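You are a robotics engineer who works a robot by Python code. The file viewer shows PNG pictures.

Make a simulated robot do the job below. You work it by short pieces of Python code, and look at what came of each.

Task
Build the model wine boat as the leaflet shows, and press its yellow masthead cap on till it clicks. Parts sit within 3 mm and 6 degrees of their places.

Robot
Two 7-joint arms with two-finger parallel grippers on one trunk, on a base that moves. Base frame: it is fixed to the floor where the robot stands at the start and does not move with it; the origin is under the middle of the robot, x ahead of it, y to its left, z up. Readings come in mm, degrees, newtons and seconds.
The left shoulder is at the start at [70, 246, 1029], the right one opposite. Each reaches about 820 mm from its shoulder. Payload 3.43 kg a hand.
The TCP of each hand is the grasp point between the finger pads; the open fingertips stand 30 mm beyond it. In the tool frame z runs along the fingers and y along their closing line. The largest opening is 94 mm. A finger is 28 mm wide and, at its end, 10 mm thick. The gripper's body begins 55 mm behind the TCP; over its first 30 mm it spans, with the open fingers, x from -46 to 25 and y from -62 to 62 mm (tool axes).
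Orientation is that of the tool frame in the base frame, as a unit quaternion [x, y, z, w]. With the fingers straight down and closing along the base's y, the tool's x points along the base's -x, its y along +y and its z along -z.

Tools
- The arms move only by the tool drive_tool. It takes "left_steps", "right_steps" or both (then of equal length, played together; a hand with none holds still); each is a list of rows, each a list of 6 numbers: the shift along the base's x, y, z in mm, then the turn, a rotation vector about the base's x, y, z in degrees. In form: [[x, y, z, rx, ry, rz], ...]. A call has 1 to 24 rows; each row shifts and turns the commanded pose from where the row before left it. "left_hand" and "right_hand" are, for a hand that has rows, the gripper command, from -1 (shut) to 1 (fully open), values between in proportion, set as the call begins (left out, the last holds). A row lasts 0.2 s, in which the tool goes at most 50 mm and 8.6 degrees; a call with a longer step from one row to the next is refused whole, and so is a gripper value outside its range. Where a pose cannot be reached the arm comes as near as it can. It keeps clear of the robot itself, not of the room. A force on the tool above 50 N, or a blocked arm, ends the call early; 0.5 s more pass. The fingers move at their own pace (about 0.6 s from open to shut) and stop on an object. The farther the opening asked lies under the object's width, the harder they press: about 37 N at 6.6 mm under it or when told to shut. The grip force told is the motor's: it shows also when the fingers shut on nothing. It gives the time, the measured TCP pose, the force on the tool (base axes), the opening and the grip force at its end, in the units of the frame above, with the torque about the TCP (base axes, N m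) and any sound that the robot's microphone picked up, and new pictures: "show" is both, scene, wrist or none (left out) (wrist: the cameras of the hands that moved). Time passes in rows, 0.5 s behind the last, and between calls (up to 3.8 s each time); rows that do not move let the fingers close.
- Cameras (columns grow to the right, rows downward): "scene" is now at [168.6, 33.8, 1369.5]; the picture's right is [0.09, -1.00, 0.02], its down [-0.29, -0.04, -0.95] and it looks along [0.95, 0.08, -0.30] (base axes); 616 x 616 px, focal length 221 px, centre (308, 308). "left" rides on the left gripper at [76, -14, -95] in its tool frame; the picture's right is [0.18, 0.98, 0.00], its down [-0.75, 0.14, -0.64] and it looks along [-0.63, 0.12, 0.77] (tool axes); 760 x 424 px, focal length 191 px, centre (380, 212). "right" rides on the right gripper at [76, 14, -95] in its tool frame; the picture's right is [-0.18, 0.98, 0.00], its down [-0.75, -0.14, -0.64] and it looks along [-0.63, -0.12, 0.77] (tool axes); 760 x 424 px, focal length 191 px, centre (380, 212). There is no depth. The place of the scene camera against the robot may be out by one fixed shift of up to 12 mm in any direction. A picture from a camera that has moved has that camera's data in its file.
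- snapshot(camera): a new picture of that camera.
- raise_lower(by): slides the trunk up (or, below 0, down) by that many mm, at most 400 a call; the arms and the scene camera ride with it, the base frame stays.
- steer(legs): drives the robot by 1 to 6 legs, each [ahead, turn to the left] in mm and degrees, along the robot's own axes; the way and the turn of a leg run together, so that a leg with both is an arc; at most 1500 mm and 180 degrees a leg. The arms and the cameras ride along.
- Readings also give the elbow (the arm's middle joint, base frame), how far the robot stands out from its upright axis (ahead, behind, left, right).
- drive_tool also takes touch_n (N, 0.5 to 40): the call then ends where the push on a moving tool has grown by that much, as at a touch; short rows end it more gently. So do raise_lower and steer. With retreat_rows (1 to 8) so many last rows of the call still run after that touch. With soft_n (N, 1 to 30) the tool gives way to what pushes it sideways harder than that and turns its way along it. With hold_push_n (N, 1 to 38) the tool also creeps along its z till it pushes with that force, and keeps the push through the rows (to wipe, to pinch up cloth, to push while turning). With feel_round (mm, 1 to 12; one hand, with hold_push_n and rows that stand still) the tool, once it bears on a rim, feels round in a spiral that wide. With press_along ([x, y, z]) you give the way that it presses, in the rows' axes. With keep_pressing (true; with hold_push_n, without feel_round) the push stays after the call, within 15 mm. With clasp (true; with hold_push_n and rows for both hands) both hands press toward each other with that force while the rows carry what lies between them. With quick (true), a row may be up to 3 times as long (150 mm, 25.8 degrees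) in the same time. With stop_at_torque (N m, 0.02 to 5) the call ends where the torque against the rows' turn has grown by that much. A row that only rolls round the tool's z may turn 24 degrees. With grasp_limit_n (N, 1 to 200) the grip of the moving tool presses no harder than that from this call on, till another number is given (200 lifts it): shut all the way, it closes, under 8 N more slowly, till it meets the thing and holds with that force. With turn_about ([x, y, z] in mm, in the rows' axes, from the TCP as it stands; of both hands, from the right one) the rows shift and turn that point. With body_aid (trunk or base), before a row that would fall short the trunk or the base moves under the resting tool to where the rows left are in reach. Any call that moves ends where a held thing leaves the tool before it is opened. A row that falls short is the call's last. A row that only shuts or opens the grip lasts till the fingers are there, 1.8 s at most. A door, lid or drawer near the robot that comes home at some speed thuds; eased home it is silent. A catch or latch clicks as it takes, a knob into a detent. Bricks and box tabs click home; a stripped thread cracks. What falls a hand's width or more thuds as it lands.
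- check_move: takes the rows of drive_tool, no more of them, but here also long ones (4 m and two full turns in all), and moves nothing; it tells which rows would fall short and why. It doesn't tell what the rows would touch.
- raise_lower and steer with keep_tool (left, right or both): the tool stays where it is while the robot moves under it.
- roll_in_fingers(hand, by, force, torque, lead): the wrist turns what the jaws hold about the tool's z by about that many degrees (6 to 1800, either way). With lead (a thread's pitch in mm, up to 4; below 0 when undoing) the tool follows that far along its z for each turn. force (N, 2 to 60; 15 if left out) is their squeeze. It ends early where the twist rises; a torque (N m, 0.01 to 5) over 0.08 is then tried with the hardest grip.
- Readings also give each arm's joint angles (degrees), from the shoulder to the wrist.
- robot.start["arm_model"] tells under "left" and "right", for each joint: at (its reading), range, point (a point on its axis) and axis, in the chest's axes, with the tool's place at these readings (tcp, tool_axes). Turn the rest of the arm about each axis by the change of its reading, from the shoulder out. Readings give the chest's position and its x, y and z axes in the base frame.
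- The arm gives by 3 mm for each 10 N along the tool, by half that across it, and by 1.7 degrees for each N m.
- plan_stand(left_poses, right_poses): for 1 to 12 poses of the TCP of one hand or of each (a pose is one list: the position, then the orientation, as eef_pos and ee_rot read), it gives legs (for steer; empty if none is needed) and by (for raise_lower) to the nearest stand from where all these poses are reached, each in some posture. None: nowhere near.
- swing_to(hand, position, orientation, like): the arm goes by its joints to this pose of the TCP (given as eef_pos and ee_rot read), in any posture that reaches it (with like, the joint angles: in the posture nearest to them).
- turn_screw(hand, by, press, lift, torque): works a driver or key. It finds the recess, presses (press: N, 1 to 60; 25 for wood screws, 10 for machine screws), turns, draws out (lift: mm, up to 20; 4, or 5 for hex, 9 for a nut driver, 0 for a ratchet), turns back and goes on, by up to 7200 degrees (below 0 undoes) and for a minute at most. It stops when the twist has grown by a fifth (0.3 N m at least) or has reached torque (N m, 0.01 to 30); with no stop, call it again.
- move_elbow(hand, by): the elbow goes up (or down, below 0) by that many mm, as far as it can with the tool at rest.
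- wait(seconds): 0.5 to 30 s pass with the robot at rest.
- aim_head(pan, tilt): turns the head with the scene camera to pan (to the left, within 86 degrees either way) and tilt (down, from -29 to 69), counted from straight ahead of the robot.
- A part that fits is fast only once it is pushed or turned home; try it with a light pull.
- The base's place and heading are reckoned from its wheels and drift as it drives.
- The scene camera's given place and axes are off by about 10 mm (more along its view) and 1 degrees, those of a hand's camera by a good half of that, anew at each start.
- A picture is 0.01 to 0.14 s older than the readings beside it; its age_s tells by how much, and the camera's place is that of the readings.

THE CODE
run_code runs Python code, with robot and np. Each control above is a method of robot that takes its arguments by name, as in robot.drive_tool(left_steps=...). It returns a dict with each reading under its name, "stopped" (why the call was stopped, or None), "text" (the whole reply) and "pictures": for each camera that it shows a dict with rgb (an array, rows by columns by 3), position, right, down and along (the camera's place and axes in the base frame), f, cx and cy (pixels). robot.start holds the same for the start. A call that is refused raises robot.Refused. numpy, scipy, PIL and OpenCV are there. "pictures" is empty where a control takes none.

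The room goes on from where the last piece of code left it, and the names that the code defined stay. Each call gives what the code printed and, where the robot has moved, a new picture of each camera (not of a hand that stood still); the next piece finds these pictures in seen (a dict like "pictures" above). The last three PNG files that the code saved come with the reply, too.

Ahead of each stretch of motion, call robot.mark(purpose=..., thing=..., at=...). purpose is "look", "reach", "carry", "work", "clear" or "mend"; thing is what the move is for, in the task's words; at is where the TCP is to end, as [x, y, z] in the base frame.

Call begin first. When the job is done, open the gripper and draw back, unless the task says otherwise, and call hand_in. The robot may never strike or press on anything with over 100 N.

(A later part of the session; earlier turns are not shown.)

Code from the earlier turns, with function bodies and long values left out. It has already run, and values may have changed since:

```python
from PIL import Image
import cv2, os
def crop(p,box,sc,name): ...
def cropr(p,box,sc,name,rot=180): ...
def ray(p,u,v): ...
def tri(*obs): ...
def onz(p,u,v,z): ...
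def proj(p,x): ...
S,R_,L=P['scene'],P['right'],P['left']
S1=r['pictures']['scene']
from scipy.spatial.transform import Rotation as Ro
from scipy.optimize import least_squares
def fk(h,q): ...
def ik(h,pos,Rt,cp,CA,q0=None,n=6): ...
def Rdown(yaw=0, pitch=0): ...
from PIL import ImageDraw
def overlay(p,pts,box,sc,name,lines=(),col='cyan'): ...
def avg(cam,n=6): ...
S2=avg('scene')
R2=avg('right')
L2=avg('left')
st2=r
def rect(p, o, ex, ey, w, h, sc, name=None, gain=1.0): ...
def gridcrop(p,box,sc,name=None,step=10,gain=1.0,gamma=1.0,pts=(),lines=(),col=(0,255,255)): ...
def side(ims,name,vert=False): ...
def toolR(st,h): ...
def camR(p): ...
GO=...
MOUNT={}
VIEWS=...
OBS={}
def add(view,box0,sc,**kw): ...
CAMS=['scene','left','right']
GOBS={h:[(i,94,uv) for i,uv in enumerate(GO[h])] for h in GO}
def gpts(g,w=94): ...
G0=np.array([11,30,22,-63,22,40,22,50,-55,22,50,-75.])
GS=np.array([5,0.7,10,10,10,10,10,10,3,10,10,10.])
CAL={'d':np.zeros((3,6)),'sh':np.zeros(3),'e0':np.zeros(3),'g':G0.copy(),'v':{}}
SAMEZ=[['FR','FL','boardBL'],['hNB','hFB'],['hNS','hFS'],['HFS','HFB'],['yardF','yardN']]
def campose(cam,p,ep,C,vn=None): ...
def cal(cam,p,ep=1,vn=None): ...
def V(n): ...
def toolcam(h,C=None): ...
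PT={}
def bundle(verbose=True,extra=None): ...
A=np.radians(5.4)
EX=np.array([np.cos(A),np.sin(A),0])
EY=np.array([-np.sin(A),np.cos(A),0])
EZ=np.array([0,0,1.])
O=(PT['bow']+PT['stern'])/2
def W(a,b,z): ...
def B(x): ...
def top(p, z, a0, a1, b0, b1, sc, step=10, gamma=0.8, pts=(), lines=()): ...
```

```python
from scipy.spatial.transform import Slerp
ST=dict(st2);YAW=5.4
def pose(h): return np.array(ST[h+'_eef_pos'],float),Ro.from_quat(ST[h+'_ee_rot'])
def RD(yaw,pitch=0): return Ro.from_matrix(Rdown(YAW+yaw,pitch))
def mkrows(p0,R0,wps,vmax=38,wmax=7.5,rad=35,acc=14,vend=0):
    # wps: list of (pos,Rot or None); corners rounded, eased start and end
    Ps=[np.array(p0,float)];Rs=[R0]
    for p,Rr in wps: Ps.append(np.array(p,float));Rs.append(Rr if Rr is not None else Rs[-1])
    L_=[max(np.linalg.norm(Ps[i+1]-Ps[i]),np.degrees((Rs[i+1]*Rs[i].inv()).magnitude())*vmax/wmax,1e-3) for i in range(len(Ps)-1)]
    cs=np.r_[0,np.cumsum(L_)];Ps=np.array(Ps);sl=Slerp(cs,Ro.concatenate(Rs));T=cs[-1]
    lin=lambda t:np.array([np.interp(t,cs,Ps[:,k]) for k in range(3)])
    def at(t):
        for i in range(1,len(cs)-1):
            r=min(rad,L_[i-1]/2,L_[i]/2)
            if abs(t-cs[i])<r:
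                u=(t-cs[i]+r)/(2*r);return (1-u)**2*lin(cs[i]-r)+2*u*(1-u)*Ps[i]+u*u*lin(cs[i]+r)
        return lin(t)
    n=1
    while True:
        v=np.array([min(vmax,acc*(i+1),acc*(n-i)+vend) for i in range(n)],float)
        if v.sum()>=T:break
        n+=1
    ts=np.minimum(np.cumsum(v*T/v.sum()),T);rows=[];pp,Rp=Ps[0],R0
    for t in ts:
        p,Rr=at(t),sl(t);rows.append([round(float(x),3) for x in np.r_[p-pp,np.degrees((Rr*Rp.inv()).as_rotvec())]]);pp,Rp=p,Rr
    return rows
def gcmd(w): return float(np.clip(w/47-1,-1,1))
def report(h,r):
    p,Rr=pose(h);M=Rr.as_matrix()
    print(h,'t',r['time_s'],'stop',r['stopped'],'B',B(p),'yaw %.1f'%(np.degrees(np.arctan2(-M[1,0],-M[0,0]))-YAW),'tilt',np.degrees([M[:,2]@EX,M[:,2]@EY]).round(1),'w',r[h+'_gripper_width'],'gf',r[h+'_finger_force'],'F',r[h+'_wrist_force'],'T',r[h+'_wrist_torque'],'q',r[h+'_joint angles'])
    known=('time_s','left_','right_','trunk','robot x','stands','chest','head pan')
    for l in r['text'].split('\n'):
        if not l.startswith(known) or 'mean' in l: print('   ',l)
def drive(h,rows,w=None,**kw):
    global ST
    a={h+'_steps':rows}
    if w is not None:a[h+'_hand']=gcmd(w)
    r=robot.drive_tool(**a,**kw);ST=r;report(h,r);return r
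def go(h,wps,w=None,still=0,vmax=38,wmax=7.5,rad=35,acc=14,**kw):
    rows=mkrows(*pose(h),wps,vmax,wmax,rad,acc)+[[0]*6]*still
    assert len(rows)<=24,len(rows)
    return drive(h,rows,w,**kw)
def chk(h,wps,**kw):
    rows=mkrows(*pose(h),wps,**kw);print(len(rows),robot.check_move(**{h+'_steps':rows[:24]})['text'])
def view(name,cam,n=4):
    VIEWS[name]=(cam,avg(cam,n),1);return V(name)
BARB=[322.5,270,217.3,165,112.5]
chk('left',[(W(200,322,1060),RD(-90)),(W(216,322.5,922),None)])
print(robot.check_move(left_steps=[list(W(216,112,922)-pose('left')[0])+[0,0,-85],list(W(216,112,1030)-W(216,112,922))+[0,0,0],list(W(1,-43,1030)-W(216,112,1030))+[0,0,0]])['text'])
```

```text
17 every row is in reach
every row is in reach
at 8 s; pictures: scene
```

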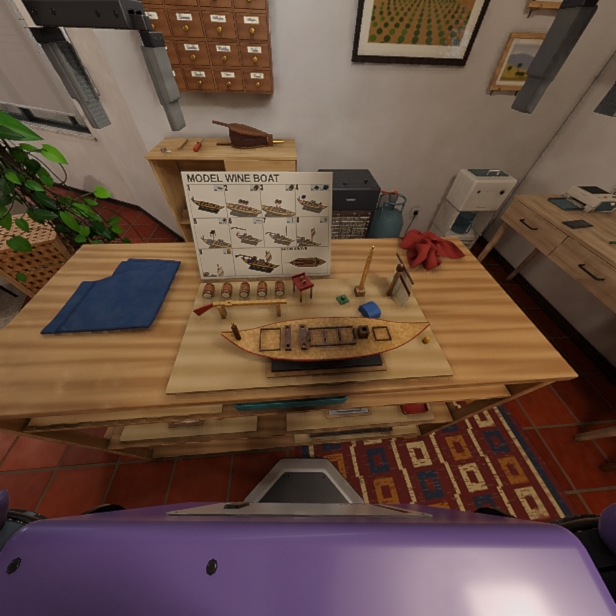

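```python
robot.mark(purpose="reach",thing="first barrel",at=W(216,322.5,922).tolist())
r=go('left',[(W(212,322.5,1020),RD(-90))],w=64)
print(r['text'])
p=view('L3','left')
print(VIEWS['L3'][1]['position'], pose('left')[0]+pose('left')[1].apply(MOUNT['left'][0]))
gridcrop(p,(0,0,760,424),2,'a.png',20,pts=list(PT.values()))
```

```text
left t 11.2 stop None B [ 213.1  322.1 1020. ] yaw -89.8 tilt [-0.2  0. ] w 64.2 gf 0.0 F [-0.1, -0.5, 0.4] T [0.01, -0.02, -0.03] q [131.5, 29.1, 33.3, 74.1, 108.0, 88.9, 89.0]
    left joints allow a turn about the tool's z of: [260.0, -90.0]
time_s: 11.2
left_eef_pos: [929.5, 210.2, 1020.0]
left_ee_rot: [0.672, 0.741, -0.001, -0.001]
left_wrist_force: [-0.1, -0.5, 0.4]
left_wrist_torque: [0.01, -0.02, -0.03]
left_gripper_width: 64.2
left_finger_force: 0.0
left_joint angles: [131.5, 29.1, 33.3, 74.1, 108.0, 88.9, 89.0]
left_elbow: [616.6, 278.8, 1280.7]
right_eef_pos: [838.1, -379.9, 1367.5]
right_ee_rot: [-0.005, 1.0, -0.001, 0.0]
right_wrist_force: [-0.5, -0.2, -0.2]
right_wrist_torque: [-0.01, -0.01, 0.01]
right_gripper_width: 94.0
right_finger_force: 0.1
right_joint angles: [157.1, 8.9, 4.8, 41.8, 103.9, 154.8, 110.6]
right_elbow: [549.5, -385.0, 1382.9]
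left joints allow a turn about the tool's z of: [260.0, -90.0]
trunk travel left (down, up): [-708.0, 132.0]
robot x, y, heading: [335.5, -99.5, 0.8]
stands out: [647.0, 272.0, 472.0, 349.0]
chest position: [337.8, -78.8, 1131.6]
chest axes: [[0.9999, 0.0107, -0.0001], [-0.0107, 0.9998, -0.0174], [-0.0001, 0.0174, 0.9998]]
head pan, tilt: [-0.1, 50.0]
[ 909.8  284.4 1115.1] [ 908.09  284.86 1115.25]
at 11 s; pictures: scene, left, a.png
```

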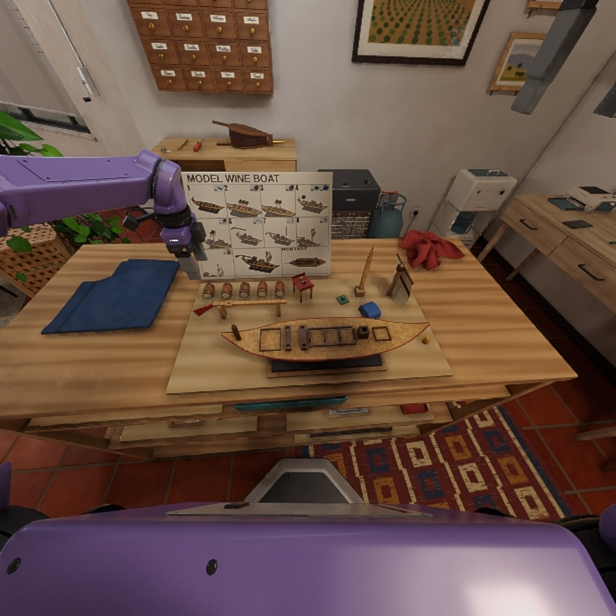

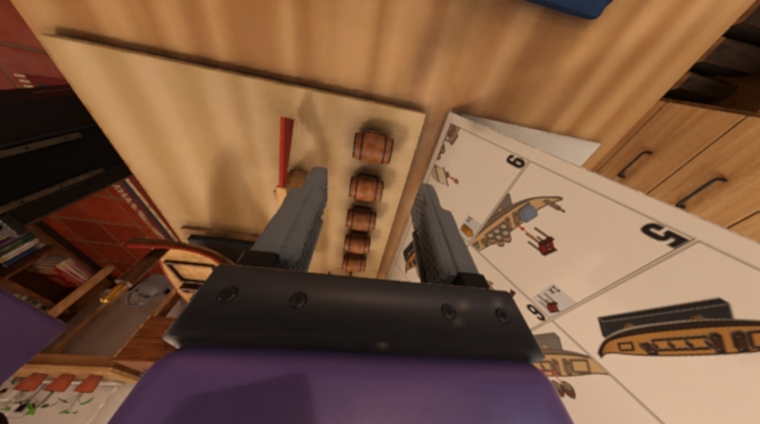

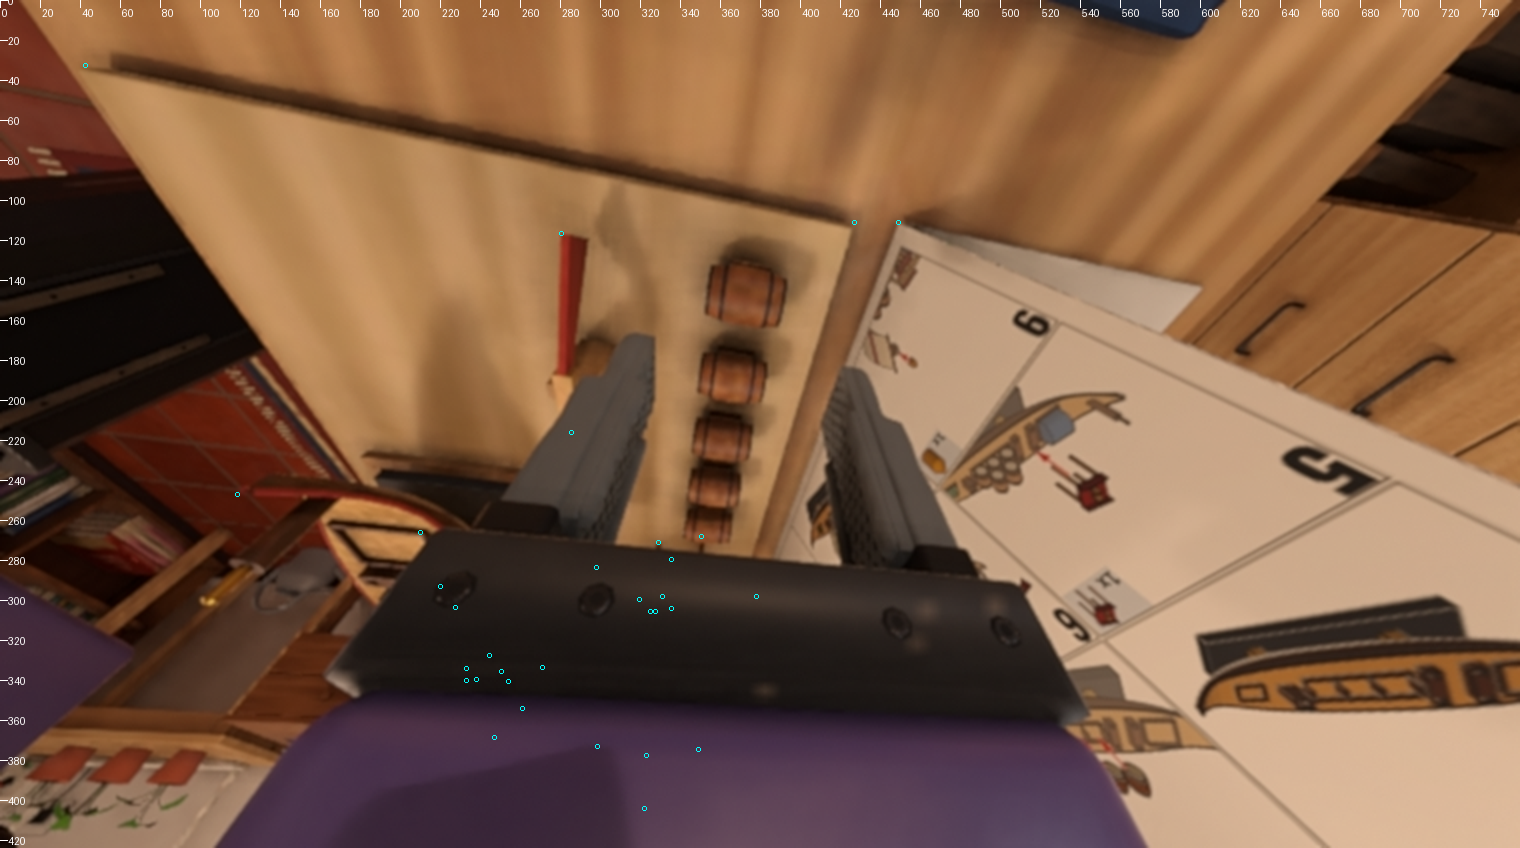

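```python
LO=PT['leafTL'].copy();LX=(PT['leafBR']-PT['leafBL']);LX/=np.linalg.norm(LX);LY=PT['leafBL']-PT['leafTL'];LY-=LX*(LY@LX);LY/=np.linalg.norm(LY)
def leaf(p,x0,x1,y0,y1,sc,name=None,gamma=0.9):
    im=rect(p,LO+x0*LX+y0*LY,LX,LY,x1-x0,y1-y0,sc);im=Image.fromarray((255*(im/255.)**gamma).astype(np.uint8))
    if name: im.save(name)
    return im
leaf(p,0,260,20,305,4,'a.png')
gridcrop(p,(270,100,470,280),7,'b.png',10,gamma=0.8)
side([gridcrop(p,(30,20,70,50),10,None,10,gamma=0.8),gridcrop(p,(90,215,240,315),7,None,10,gamma=0.7)],'c.png')
```

```text
at 11 s; pictures: a.png, b.png, c.png
```

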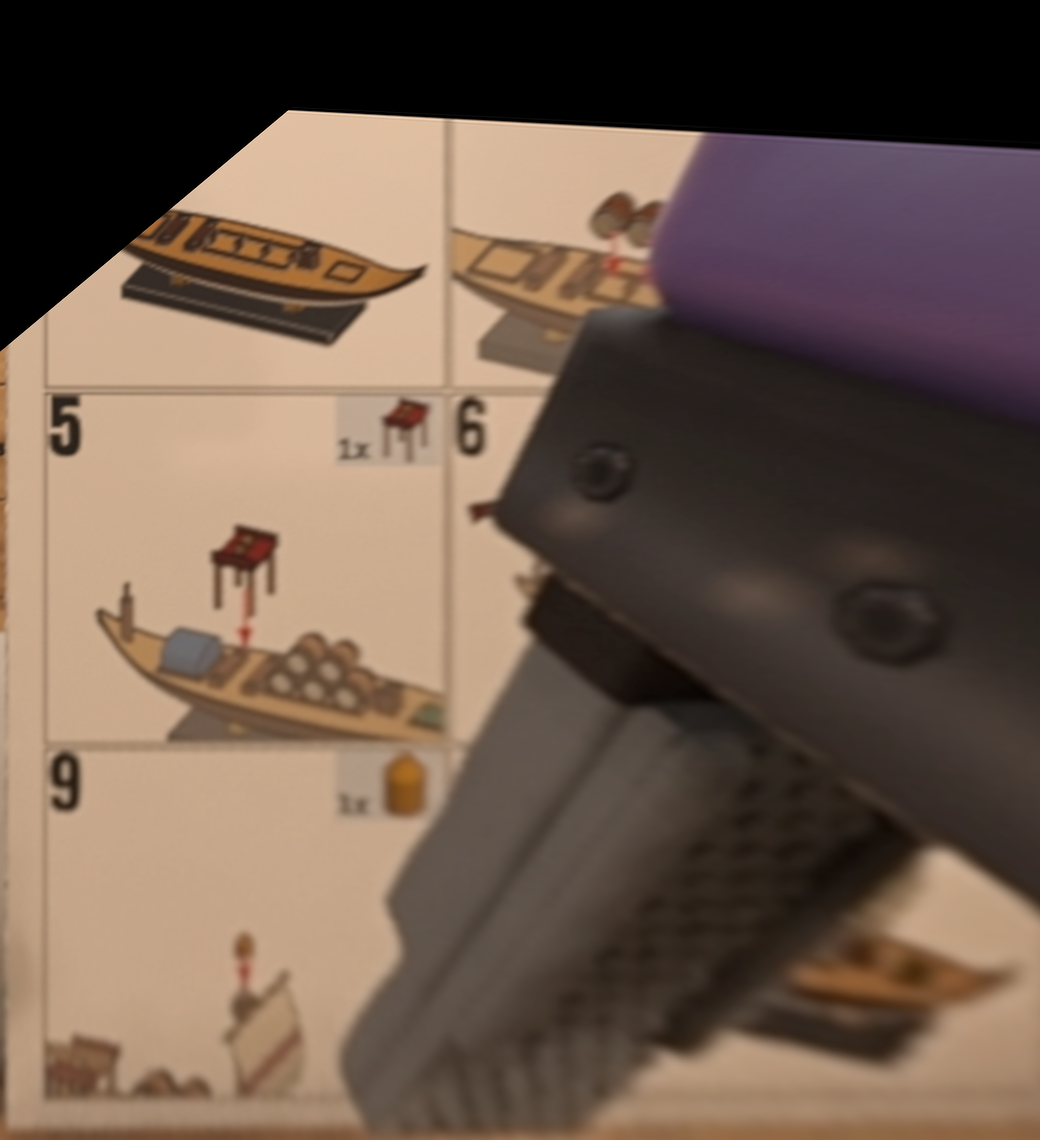

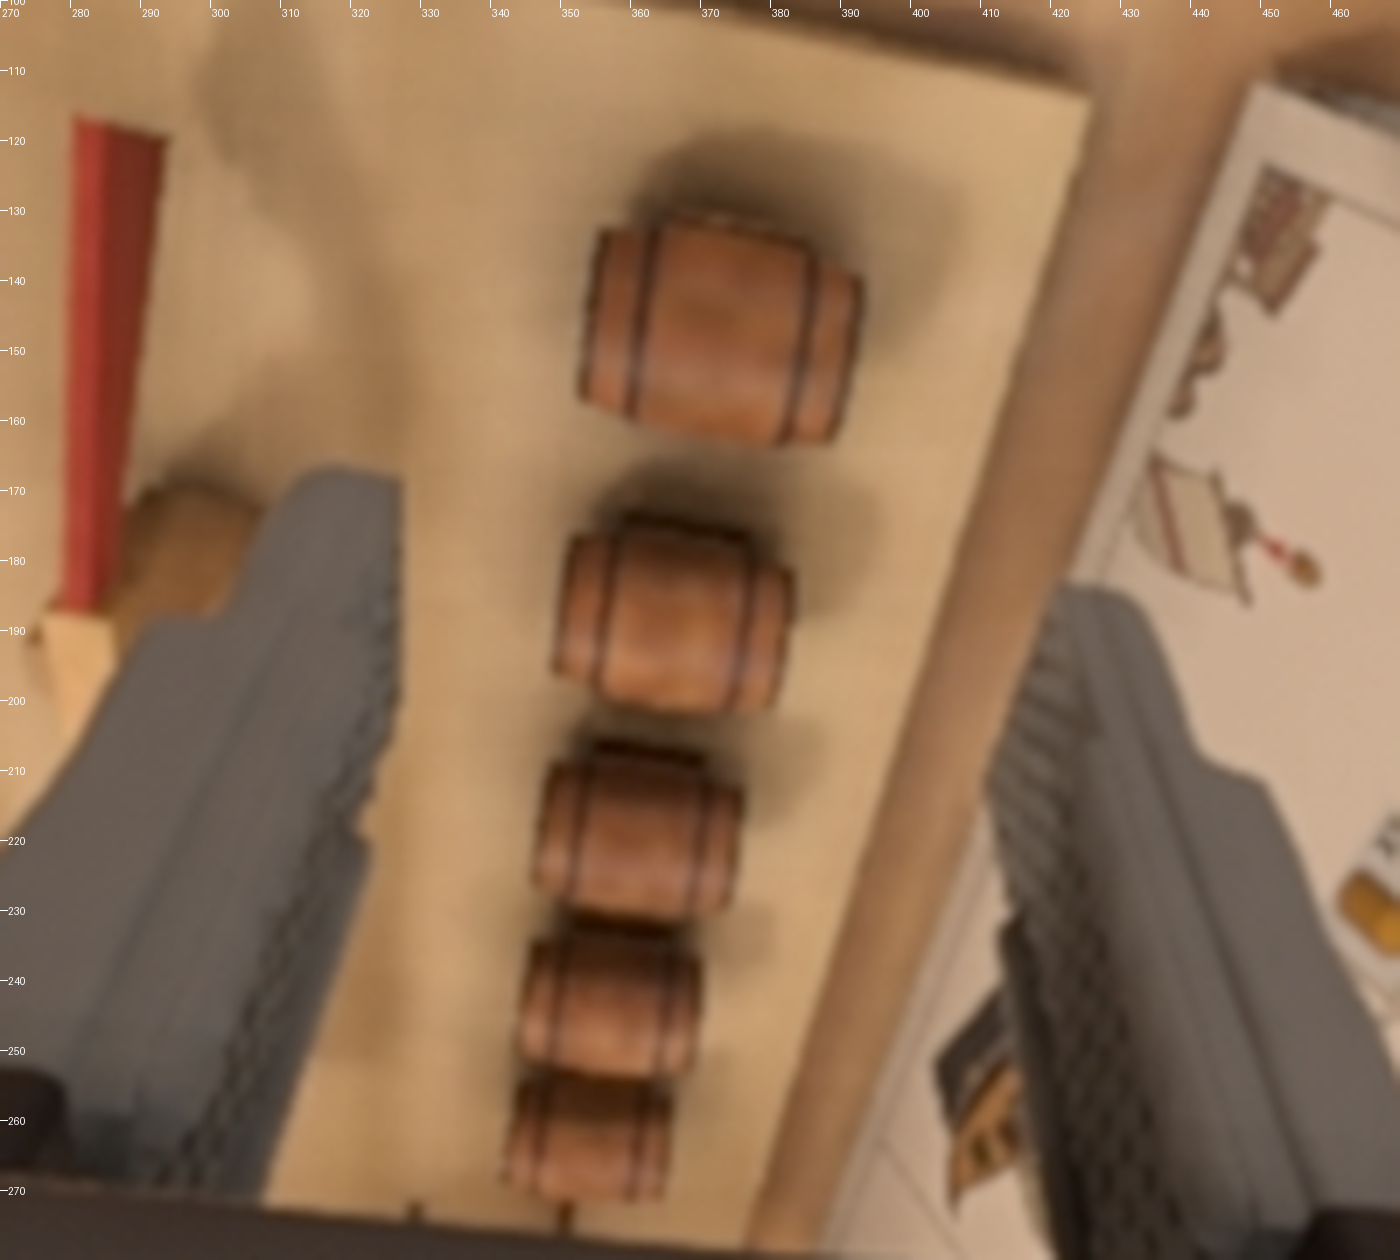

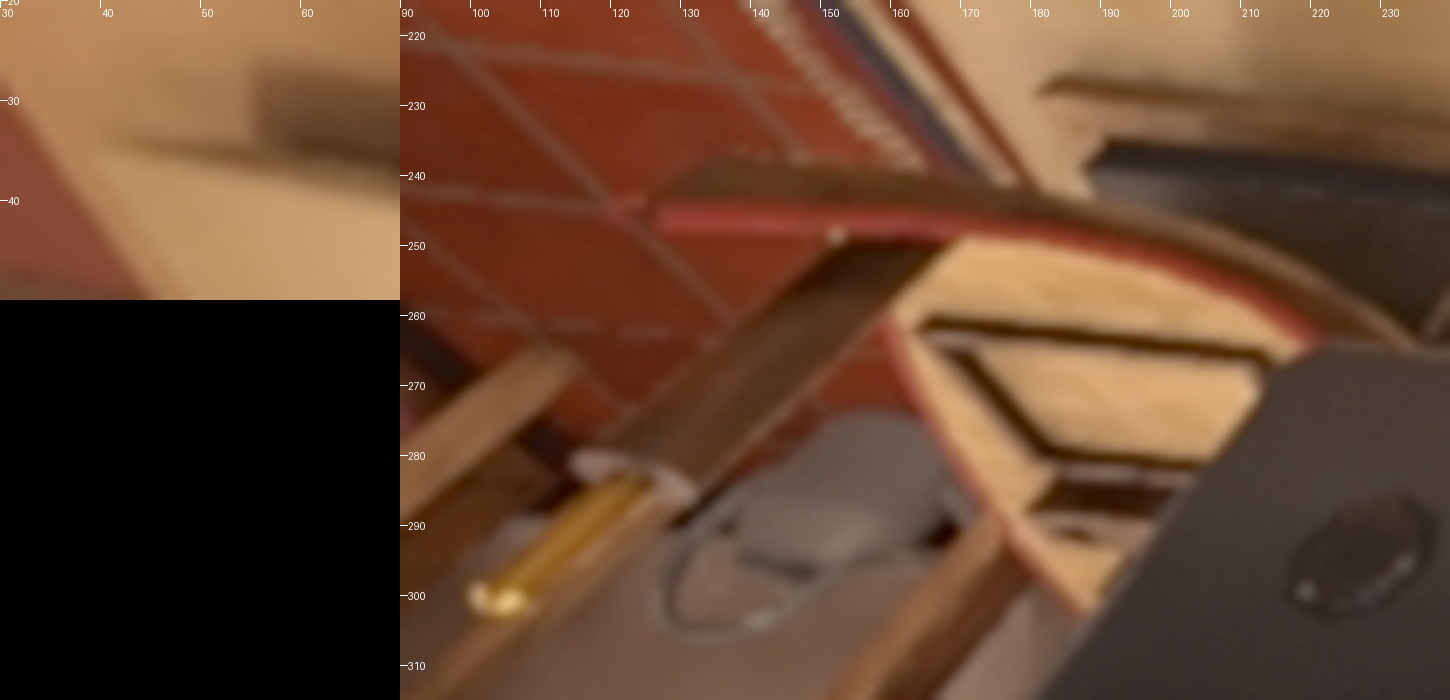

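```python
add('L3',(0,0),1,FL=(39.7,34.8),pintop=(103.6,300.7),cNS=(164.6,262.9),cFS=(213.1,267.9))
add('L3',(270,100),7,boardBL=(1092,100),leafBL=(1255,82),blade=(90,118))
add('S2',(185,235),10,pintop=(475,882));add('R0',(330,100),4,pintop=(926,395));add('S2',(215,305),6.5,cNS=(292,296));add('R0',(330,100),4,cNS=(772,313),cFS=(762,378))
GOBS['left']+=[(0,64.2,(270+402/7,100+480/7)),(2,64.2,(270+1056/7,100+583/7)),(3,64.2,(270+985/7,100+775/7))]
def patchmatch(name,X,ex,ey,views,half=22,sc=2,srch=5,blur=2.0,minc=0.75):
    def pat(v,h):
        im=rect(V(v),X-h*ex-h*ey,ex,ey,2*h,2*h,sc).astype('f').mean(2);return cv2.GaussianBlur(im,(0,0),blur*sc)
    t=pat(views[0],half);o={views[0]:tuple(proj(V(views[0]),X))}
    for v in views[1:]:
        c=cv2.matchTemplate(pat(v,half+srch),t,cv2.TM_CCOEFF_NORMED);j,i=np.unravel_index(c.argmax(),c.shape)
        if c.max()<minc or not(0<i<c.shape[1]-1 and 0<j<c.shape[0]-1):continue
        di=(c[j,i-1]-c[j,i+1])/(2*(c[j,i-1]-2*c[j,i]+c[j,i+1]));dj=(c[j-1,i]-c[j+1,i])/(2*(c[j-1,i]-2*c[j,i]+c[j+1,i]))
        o[v]=tuple(proj(V(v),X+ex*((i+di)/sc-srch)+ey*((j+dj)/sc-srch)))
    OBS.setdefault(name,{}).update({k:x for k,x in o.items() if k not in OBS.get(name,{})});print(name,list(o))
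LP={'l5':(25,125),'lplat':(60,160),'lb5':(75,188),'l9':(25,215),'lsail':(65,275),'l1':(80,88)}
for k,(x,y) in LP.items(): patchmatch(k,LO+x*LX+y*LY,LX,LY,['L3','L2','R2','S2','S1'],half=18)
LP={'lfin':(200,255),'ltop':(340,258),'l3':(260,85),'l4':(360,80),'l8':(360,175),'l7':(260,175)}
for k,(x,y) in LP.items(): patchmatch(k,LO+x*LX+y*LY,LX,LY,['S2','L2','R2','S1'],half=28,blur=2.5,minc=.85)
bundle()
```

```text
l5 ['L3', 'L2', 'R2', 'S2', 'S1']
lplat ['L3', 'L2', 'R2', 'S2', 'S1']
lb5 ['L3', 'L2', 'R2', 'S2', 'S1']
l9 ['L3', 'L2', 'R2', 'S2', 'S1']
lsail ['L3', 'L2', 'R2', 'S2', 'S1']
l1 ['L3', 'L2', 'R2', 'S2', 'S1']
lfin ['S2', 'L2', 'R2', 'S1']
ltop ['S2', 'R2']
l3 ['S2', 'R2', 'S1']
l4 ['S2', 'S1']
l8 ['S2', 'R2', 'S1']
l7 ['S2', 'R2', 'S1']
d [[ 4.05  4.97 12.06 -0.82  0.1  -0.67]
 [ 5.65 -5.59  6.66  0.31 -0.06  0.52]
 [ 4.9  -0.8   6.1  -0.08 -0.61  0.11]] 
sd [[5.03 2.65 2.81 0.13 0.12 0.1 ]
 [0.19 0.54 0.68 0.11 0.08 0.07]
 [0.3  0.54 0.68 0.12 0.09 0.07]] 
sh [-2.12 -2.57 -8.91] e0 [-2.24 -1.66  0.38] g [ 13.17  29.61  24.07 -62.37  21.19  38.61  23.14  46.45 -53.61  23.14  46.31 -72.21]
S0 rms 0.29 {} [-0.04  0.01  0.02  0.03 -0.01 -0.  ]
R0 rms 0.59 {'step': [0.1, 1.2], 'cFS': [-1.5, 1.2], 'leafTL': [-0.4, -1.3]} [ 0.17  0.07  0.2  -0.04 -0.    0.04]
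L0 rms 0.48 {'FL': [-1.4, 0.4]} [ 0.06 -0.2  -0.06 -0.05  0.03 -0.04]
S1 rms 0.18 {} [-0.19  0.11  0.07 -0.    0.02  0.01]
S2 rms 0.26 {} [ 0.22 -0.14 -0.14 -0.03  0.    0.01]
R2 rms 0.29 {'sailpin': [0.2, 1.3]} [-0.06 -0.02  0.2  -0.02 -0.05 -0.05]
L2 rms 0.22 {} [-0.06  0.11 -0.21  0.06  0.03 -0.01]
L3 rms 0.33 {'cFS': [-1.3, -0.8]} [-0.09  0.06 -0.08 -0.01 -0.05 -0.01]
gripright rms 0.46 {3: [-0.2, -2.0]} 
gripleft rms 0.42 {} 
boardBL [975.6 252.6 887.2] [0.8 0.7 1.2]
leafBL [1000.5  260.3  881.1] [0.9 0.7 1.4]
oarhole [852.4 120.1 943.4] [0.8 0.8 1.4]
oarend [866.7 -29.5 940.5] [0.9 0.8 1.7]
blade [842.8 219.7 917.8] [0.7 0.6 1.2]
footF [910.6 -64.4 888.3] [1.1 0.9 1.9]
footR [926.8 -93.6 887.9] [1.7 1.4 2.9]
footL [949.9 -42.  888.5] [1.8 1.3 3.1]
leafBR [1037.  -157.1  882.9] [1.5 1.  1.8]
masttop [ 950.2 -241.5 1059.8] [1.  0.9 1.2]
gL [ 927.1 -168.5  892.1] [1.2 0.9 1.9]
gB [ 941.3 -194.3  892.8] [1.2 1.  1.9]
gR [ 916.6 -207.9  892.7] [1.2 1.  1.9]
gF [ 902.3 -182.3  891.7] [1.1 0.9 1.9]
gknob [ 922.5 -188.8  901. ] [1.1 0.9 1.8]
captop [ 785.7 -391.7  907.9] [1.3 1.1 2. ]
bow [ 770.  -354.   993.8] [1.  0.9 1.3]
step [ 757.4 -209.6  977.8] [0.9 0.9 2.1]
hFB [ 780.  -270.1  959.9] [1.  0.9 1.3]
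hFS [ 777.2 -236.1  960.2] [1.  0.9 1.5]
hNS [ 743.1 -238.3  960.1] [0.9 0.9 1.5]
hNB [ 746.8 -273.   959.9] [0.9 0.8 1.3]
yardF [1011.1 -336.8  997.5] [1.3 1.1 1.4]
yardN [ 889.5 -348.8  997.7] [1.  1.  1.3]
sailpin [ 948.  -331.7 1006.5] [1.3 1.2 1.5]
HFS [764.6 -39.5 966.1] [0.7 0.7 1.2]
HFB [768.1 -73.1 966.1] [0.7 0.7 1.2]
cFS [763.7  21.7 960.4] [0.8 0.8 1.4]
stern [726.8  92.4 994.4] [1.5 1.2 1.7]
leafTL [1150.4  275.1 1143.1] [1.7 1.4 1.4]
leafTR [1169.1 -142.8 1148.5] [18.6  2.5  6.1]
FR [ 699.  -432.8  886.7] [1.2 1.1 1.2]
FL [637.9 220.2 887. ] [0.9 0.8 1.1]
tabFR [ 708.5 -752.9  876. ] [1.6 2.1 2.1]
pintop [ 730.5   63.1 1027.4] [0.9 0.9 1.1]
cNS [709.3  16.1 960.7] [0.9 1.  1.2]
l5 [1089.1  245.6 1034.2] [1.1 0.6 1. ]
lplat [1075.1  209.2 1004.1] [0.9 0.7 1.1]
lb5 [1062.6  193.1  980.2] [0.9 0.7 1.2]
l9 [1044.8  241.4  956.9] [0.9 0.7 1.2]
lsail [1018.8  199.   905.3] [0.9 0.7 1.4]
l1 [1112.3  192.7 1066.3] [1.  0.7 1. ]
lfin [1041.8   64.2  923.5] [1.4 1.  1.7]
ltop [1051.5  -74.3  922.1] [2.5 1.6 3.1]
l3 [1131.    12.6 1070.4] [2.  1.3 1.6]
l4 [1141.3  -86.7 1075.3] [7.8 1.4 3. ]
l8 [1094.8  -90.5  993.1] [2.1 1.2 1.9]
l7 [1086.5    8.5  992.6] [2.  1.3 1.8]
at 11 s; pictures: none, as the robot has not moved
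```

```python
ZB=887
side([top(V(v),ZB+15,180,255,90,345,5.5,pts=[(216+sa*21,b+sb*12.5) for b in BARB for sa in(-1,1) for sb in(-1,1)]) for v in ['L3','L2']],'a.png',True)
p=V('L3')
for uv in [(598,230),(578,400),(865,282),(835,442),(730,222),(712,440)]: print(B(onz(p,270+uv[0]/7,100+uv[1]/7,ZB+15)))
for k in ['HFS','HFB','step','hFB','hNS','cFS','cNS','pintop','bow','stern']:print(k,B(PT[k]))
```

```text
[193.  332.5 902. ]
[192.4 305.6 902. ]
[233.5 332.1 902. ]
[234.5 305.9 902. ]
[212.  337.1 902. ]
[214.6 302.6 902. ]
HFS [ 25.4  89.  966.1]
HFB [ 25.7  55.2 966.1]
step [  2.2 -79.7 977.8]
hFB [  19.  -142.1  959.9]
hNS [ -14.7 -106.9  960.1]
cFS [ 30.2 149.9 960.4]
cNS [-24.5 149.5 960.7]
pintop [   1.1  194.3 1027.4]
bow [   1.2 -224.6  993.8]
stern [  0.1 223.9 994.4]
at 11 s; pictures: a.png
```

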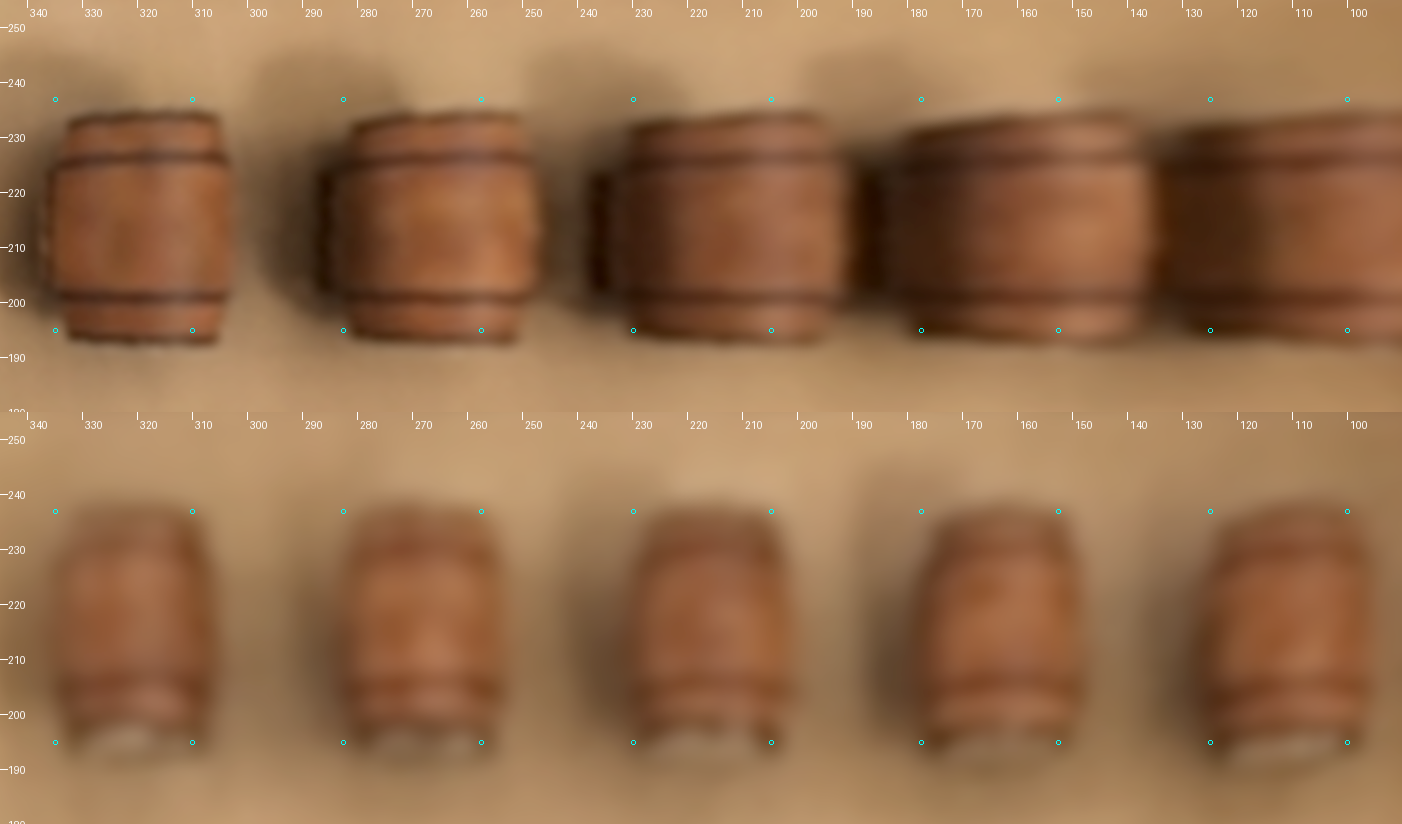

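```python
r=go('left',[(W(213.8,321,922.5),RD(-90))],vmax=30,acc=10)
p=view('L4','left')
side([gridcrop(p,(280,100,480,280),4,None,10,gamma=0.8)],'a.png')
for z in (899.5,):top(p,z,180,255,240,345,6).save('b.png')
```

```text
left t 12.9 stop None B [211.4 319.  923.2] yaw -90.3 tilt [ 0.2 -0.1] w 64.2 gf 0.1 F [-0.1, -0.5, 1.3] T [0.02, 0.01, 0.02] q [122.1, 30.7, 34.0, 77.2, 106.7, 75.9, 96.8]
    left joints allow a turn about the tool's z of: [260.0, -80.0]
at 13 s; pictures: scene, left, a.png, b.png
```

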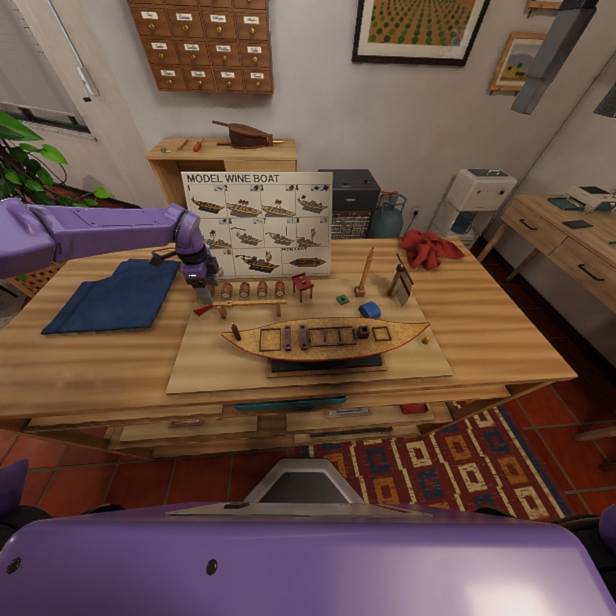

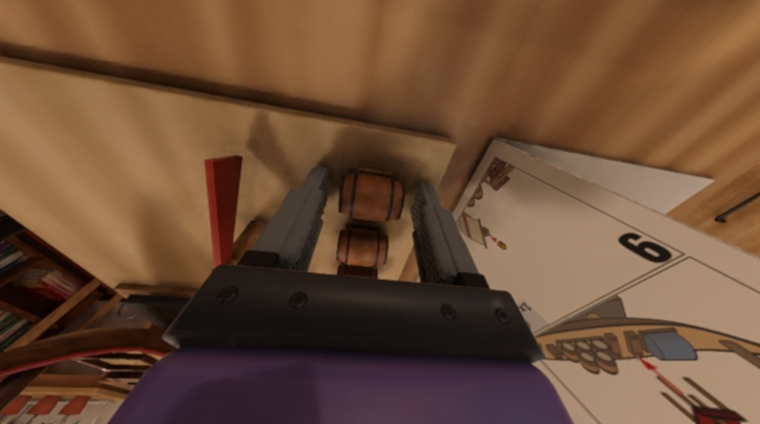

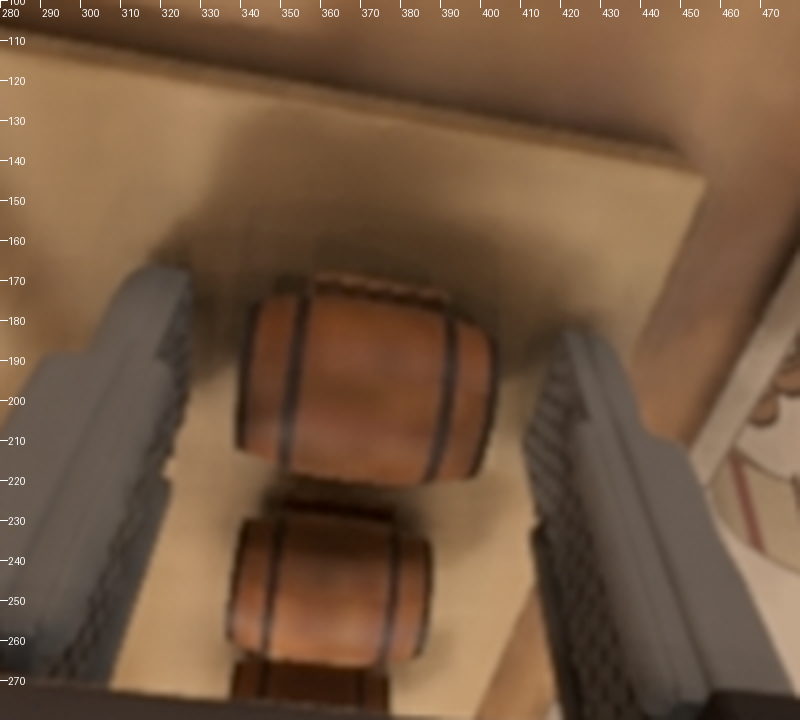

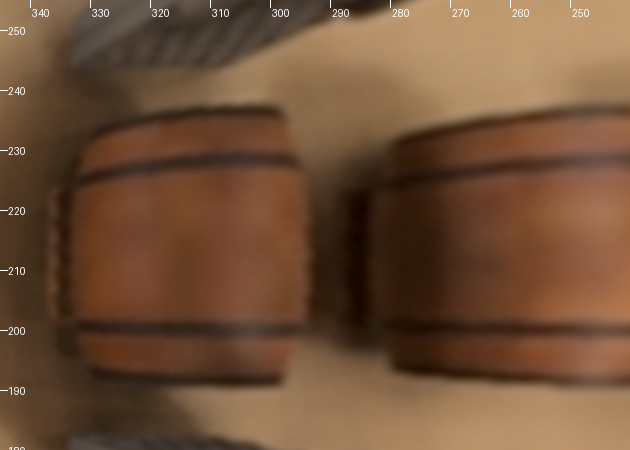

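```python
def toolfrom(h,p):
    t,M=MOUNT[h];Rt=camR(p)@M.T;return np.array(p['position'])-Rt@t,Ro.from_matrix(Rt)
print(B(toolfrom('left',VIEWS['L4'][1])[0]),B(toolfrom('left',seen['left'])[0]))
r=robot.wait(seconds=0.5);ST=r;report('left',r)
print(B(toolfrom('left',avg('left',1))[0]))
add('L4',(280,100),4,boardBL=(706,180))
side([gridcrop(V('L4'),(190,140,260,180),8,None,10,gamma=0.8),gridcrop(V('L4'),(470,120,530,160),8,None,10,gamma=0.8)],'a.png')
side([top(V(v),906,180,250,240,345,6) for v in ['L4','L3']],'b.png')
side([top(V(v),906,180,250,240,345,6) for v in ['L2','R2']],'c.png')
```

```text
[213.2 316.7 923.7] [213.2 316.7 923.7]
left t 13.4 stop None B [211.4 319.1 923.4] yaw -90.3 tilt [ 0.3 -0. ] w 64.2 gf 0.0 F [0.3, -1.1, -0.7] T [0.01, 0.01, -0.04] q [122.2, 30.8, 34.0, 77.2, 106.7, 75.9, 96.9]
    left_mean force: [0.16, 0.23, 0.41]
    right_mean force: [0.08, -0.45, -0.19]
[213.2 316.7 923.9]
at 13 s; pictures: scene, a.png, b.png, c.png
```

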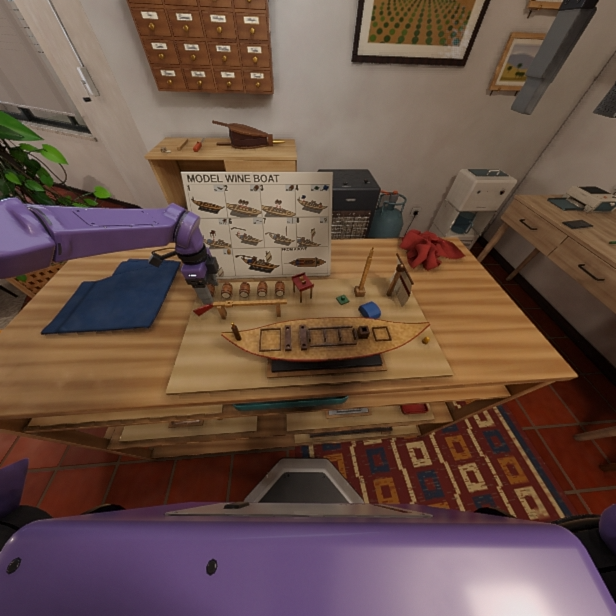

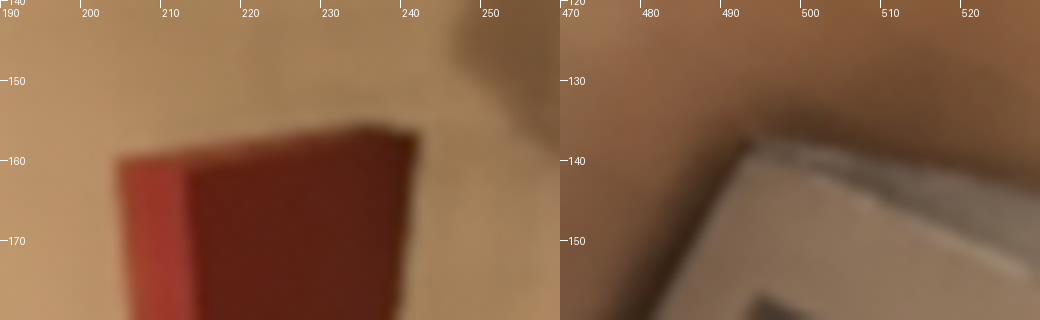

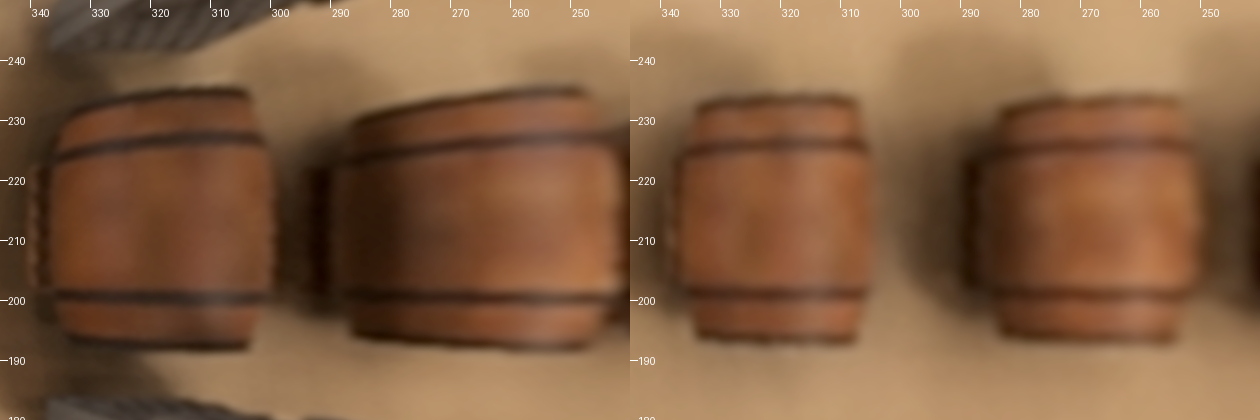

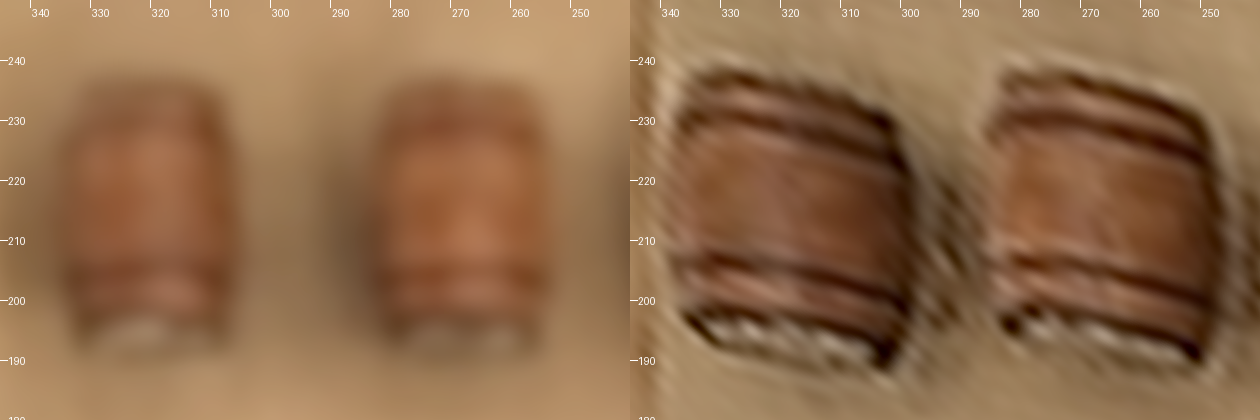

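```python
add('L4',(190,140),8,blade=(150,163));add('L4',(470,120),8,leafBL=(752-560,143))
LOG=[]
def logp(h,tag):
    c=toolfrom(h,avg(h,1))[0];LOG.append((tag,B(pose(h)[0]),B(c)));print('   cam-derived',B(c))
r=drive('left',[list(2*EX+1.5*EY+6*EZ)+[0,0,0.3]])
robot.mark(purpose="reach",thing="first barrel",at=W(213.5,320.5,929.5).tolist())
r=drive('left',[[0]*6],w=35)
logp('left','grip1')
p=view('L5','left')
gridcrop(p,(280,100,480,280),4,'a.png',10,gamma=0.8)
```

```text
left t 14.0 stop None B [214.5 319.6 929.2] yaw -89.8 tilt [ 0.2 -0.3] w 64.2 gf 0.1 F [0.0, -0.2, -0.5] T [0.0, 0.01, -0.02] q [122.5, 30.7, 34.1, 76.4, 106.9, 76.9, 96.4]
    left joints allow a turn about the tool's z of: [260.0, -80.0]
left t 15.4 stop None B [214.7 319.9 929. ] yaw -89.8 tilt [ 0.3 -0.3] w 39.4 gf 21.8 F [0.5, 0.1, 0.5] T [-0.04, -0.03, -0.01] q [122.5, 30.8, 34.1, 76.4, 106.9, 76.8, 96.3]
    left_mean force: [0.24, -0.27, 0.49]
    right_mean force: [-0.1, -0.02, -0.04]
    left joints allow a turn about the tool's z of: [260.0, -80.0]
   cam-derived [216.3 318.5 929.8]
at 15 s; pictures: scene, left, a.png
```

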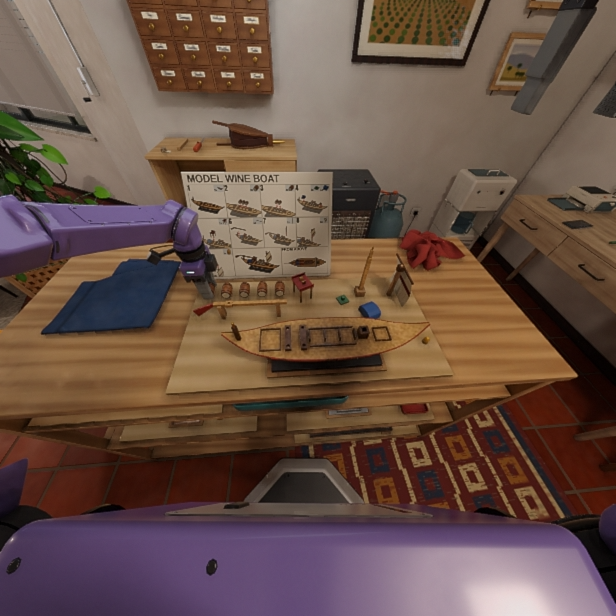

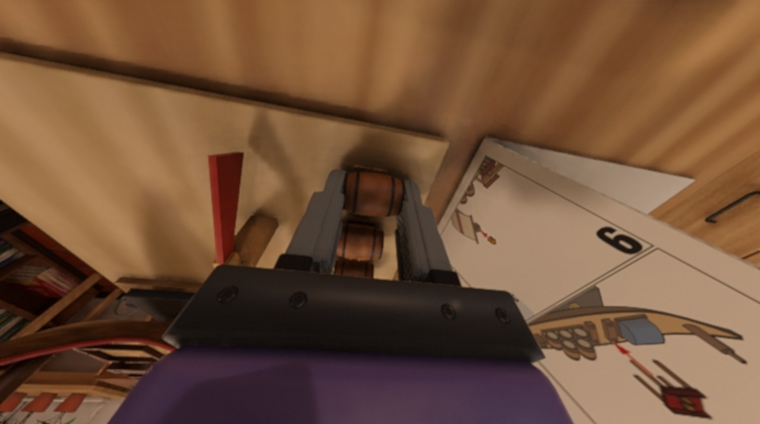

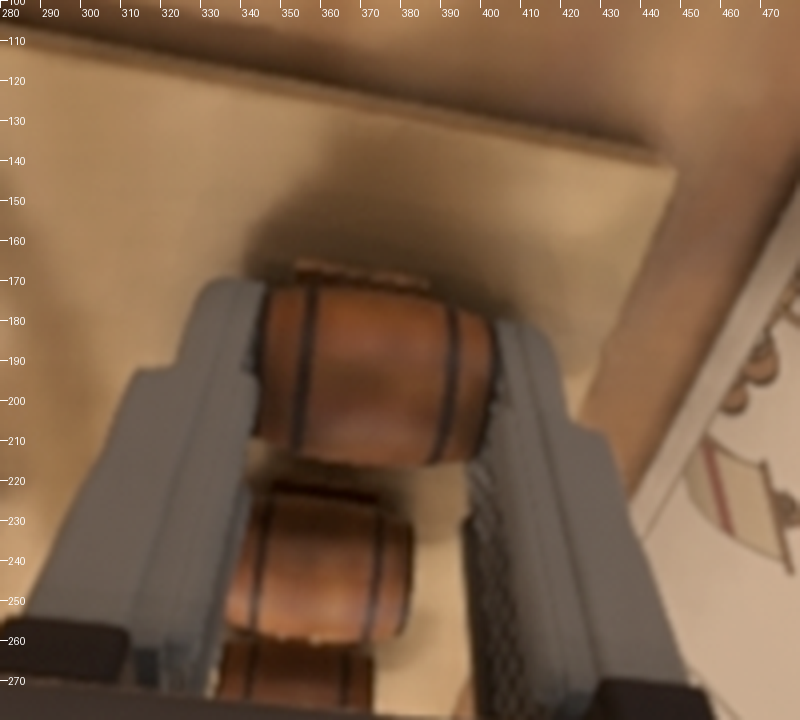

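```python
def TV(h,p):
    o,Rm=toolcam(h);q=dict(p);q.update(position=o,right=Rm[:,0],down=Rm[:,1],along=Rm[:,2]);return q
def tview(h,p,z,x0,x1,y0,y1,sc,step=10,gamma=0.8,pts=()):
    # view of tool plane z; picture right=+y, up=+x
    im=rect(TV(h,p),[x1,y0,z],[0,1,0],[-1,0,0],y1-y0,x1-x0,sc);im=Image.fromarray((255*(im/255.)**gamma).astype(np.uint8));d=ImageDraw.Draw(im)
    for y in range(int(np.ceil(y0/step)*step),int(y1),step): u=(y-y0)*sc;d.line([u,0,u,7],fill='white');d.text((u+2,7),str(y),fill='white')
    for x in range(int(np.ceil(x0/step)*step),int(x1),step): v=(x1-x)*sc;d.line([0,v,7,v],fill='white');d.text((8,v-5),str(x),fill='white')
    for x,y in pts: u,v=(y-y0)*sc,(x1-x)*sc;d.ellipse([u-2,v-2,u+2,v+2],outline='cyan')
    return im
def circ_from_tangents(h,p,uv1,uv2,r):
    o,d1=ray(TV(h,p),*uv1);_,d2=ray(TV(h,p),*uv2)
    a1,a2=np.arctan2(d1[0],d1[2]),np.arctan2(d2[0],d2[2]);D=r/np.sin(abs(a1-a2)/2);a=(a1+a2)/2
    return np.array([o[0]+D*np.sin(a),o[2]+D*np.cos(a)]).round(1),round(float(o[0]+(25-o[2])*np.tan(a)),1)
print(circ_from_tangents('left',p,(376,172.3),(371,216.2),15))
add('L5',(280,100),4,boardBL=(678,170))
SLOT=[-43.3,-9.3,24.7];AC=2.0
robot.mark(purpose="carry",thing="first barrel to the cradle",at=W(AC,SLOT[0],997).tolist())
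p0=B(pose('left')[0])
wps=[(W(p0[0],p0[1],1030),None),(W(95,130,1050),None),(W(AC,SLOT[0],1045),None),(W(AC,SLOT[0],1025),RD(-90))]
chk('left',wps)
r=go('left',wps);logp('left','hov1')
p=view('L6','left')
gridcrop(p,(180,40,580,300),3.6,'a.png',10,gamma=0.8,pts=list(PT.values()))
```

```text
(array([ 3.2, 21.9]), 1.1)
17 every row is in reach
left t 19.5 stop None B [   0.1  -41.9 1024.6] yaw -90.1 tilt [-0.2  0.3] w 39.4 gf 21.7 F [0.6, -0.5, 0.5] T [0.0, 0.0, -0.03] q [135.0, -6.4, 59.3, 86.4, 118.7, 81.1, 140.1]
    left joints allow a turn about the tool's z of: [310.0, -40.0]
   cam-derived [   1.2  -44.2 1024.5]
at 19 s; pictures: scene, left, a.png
```

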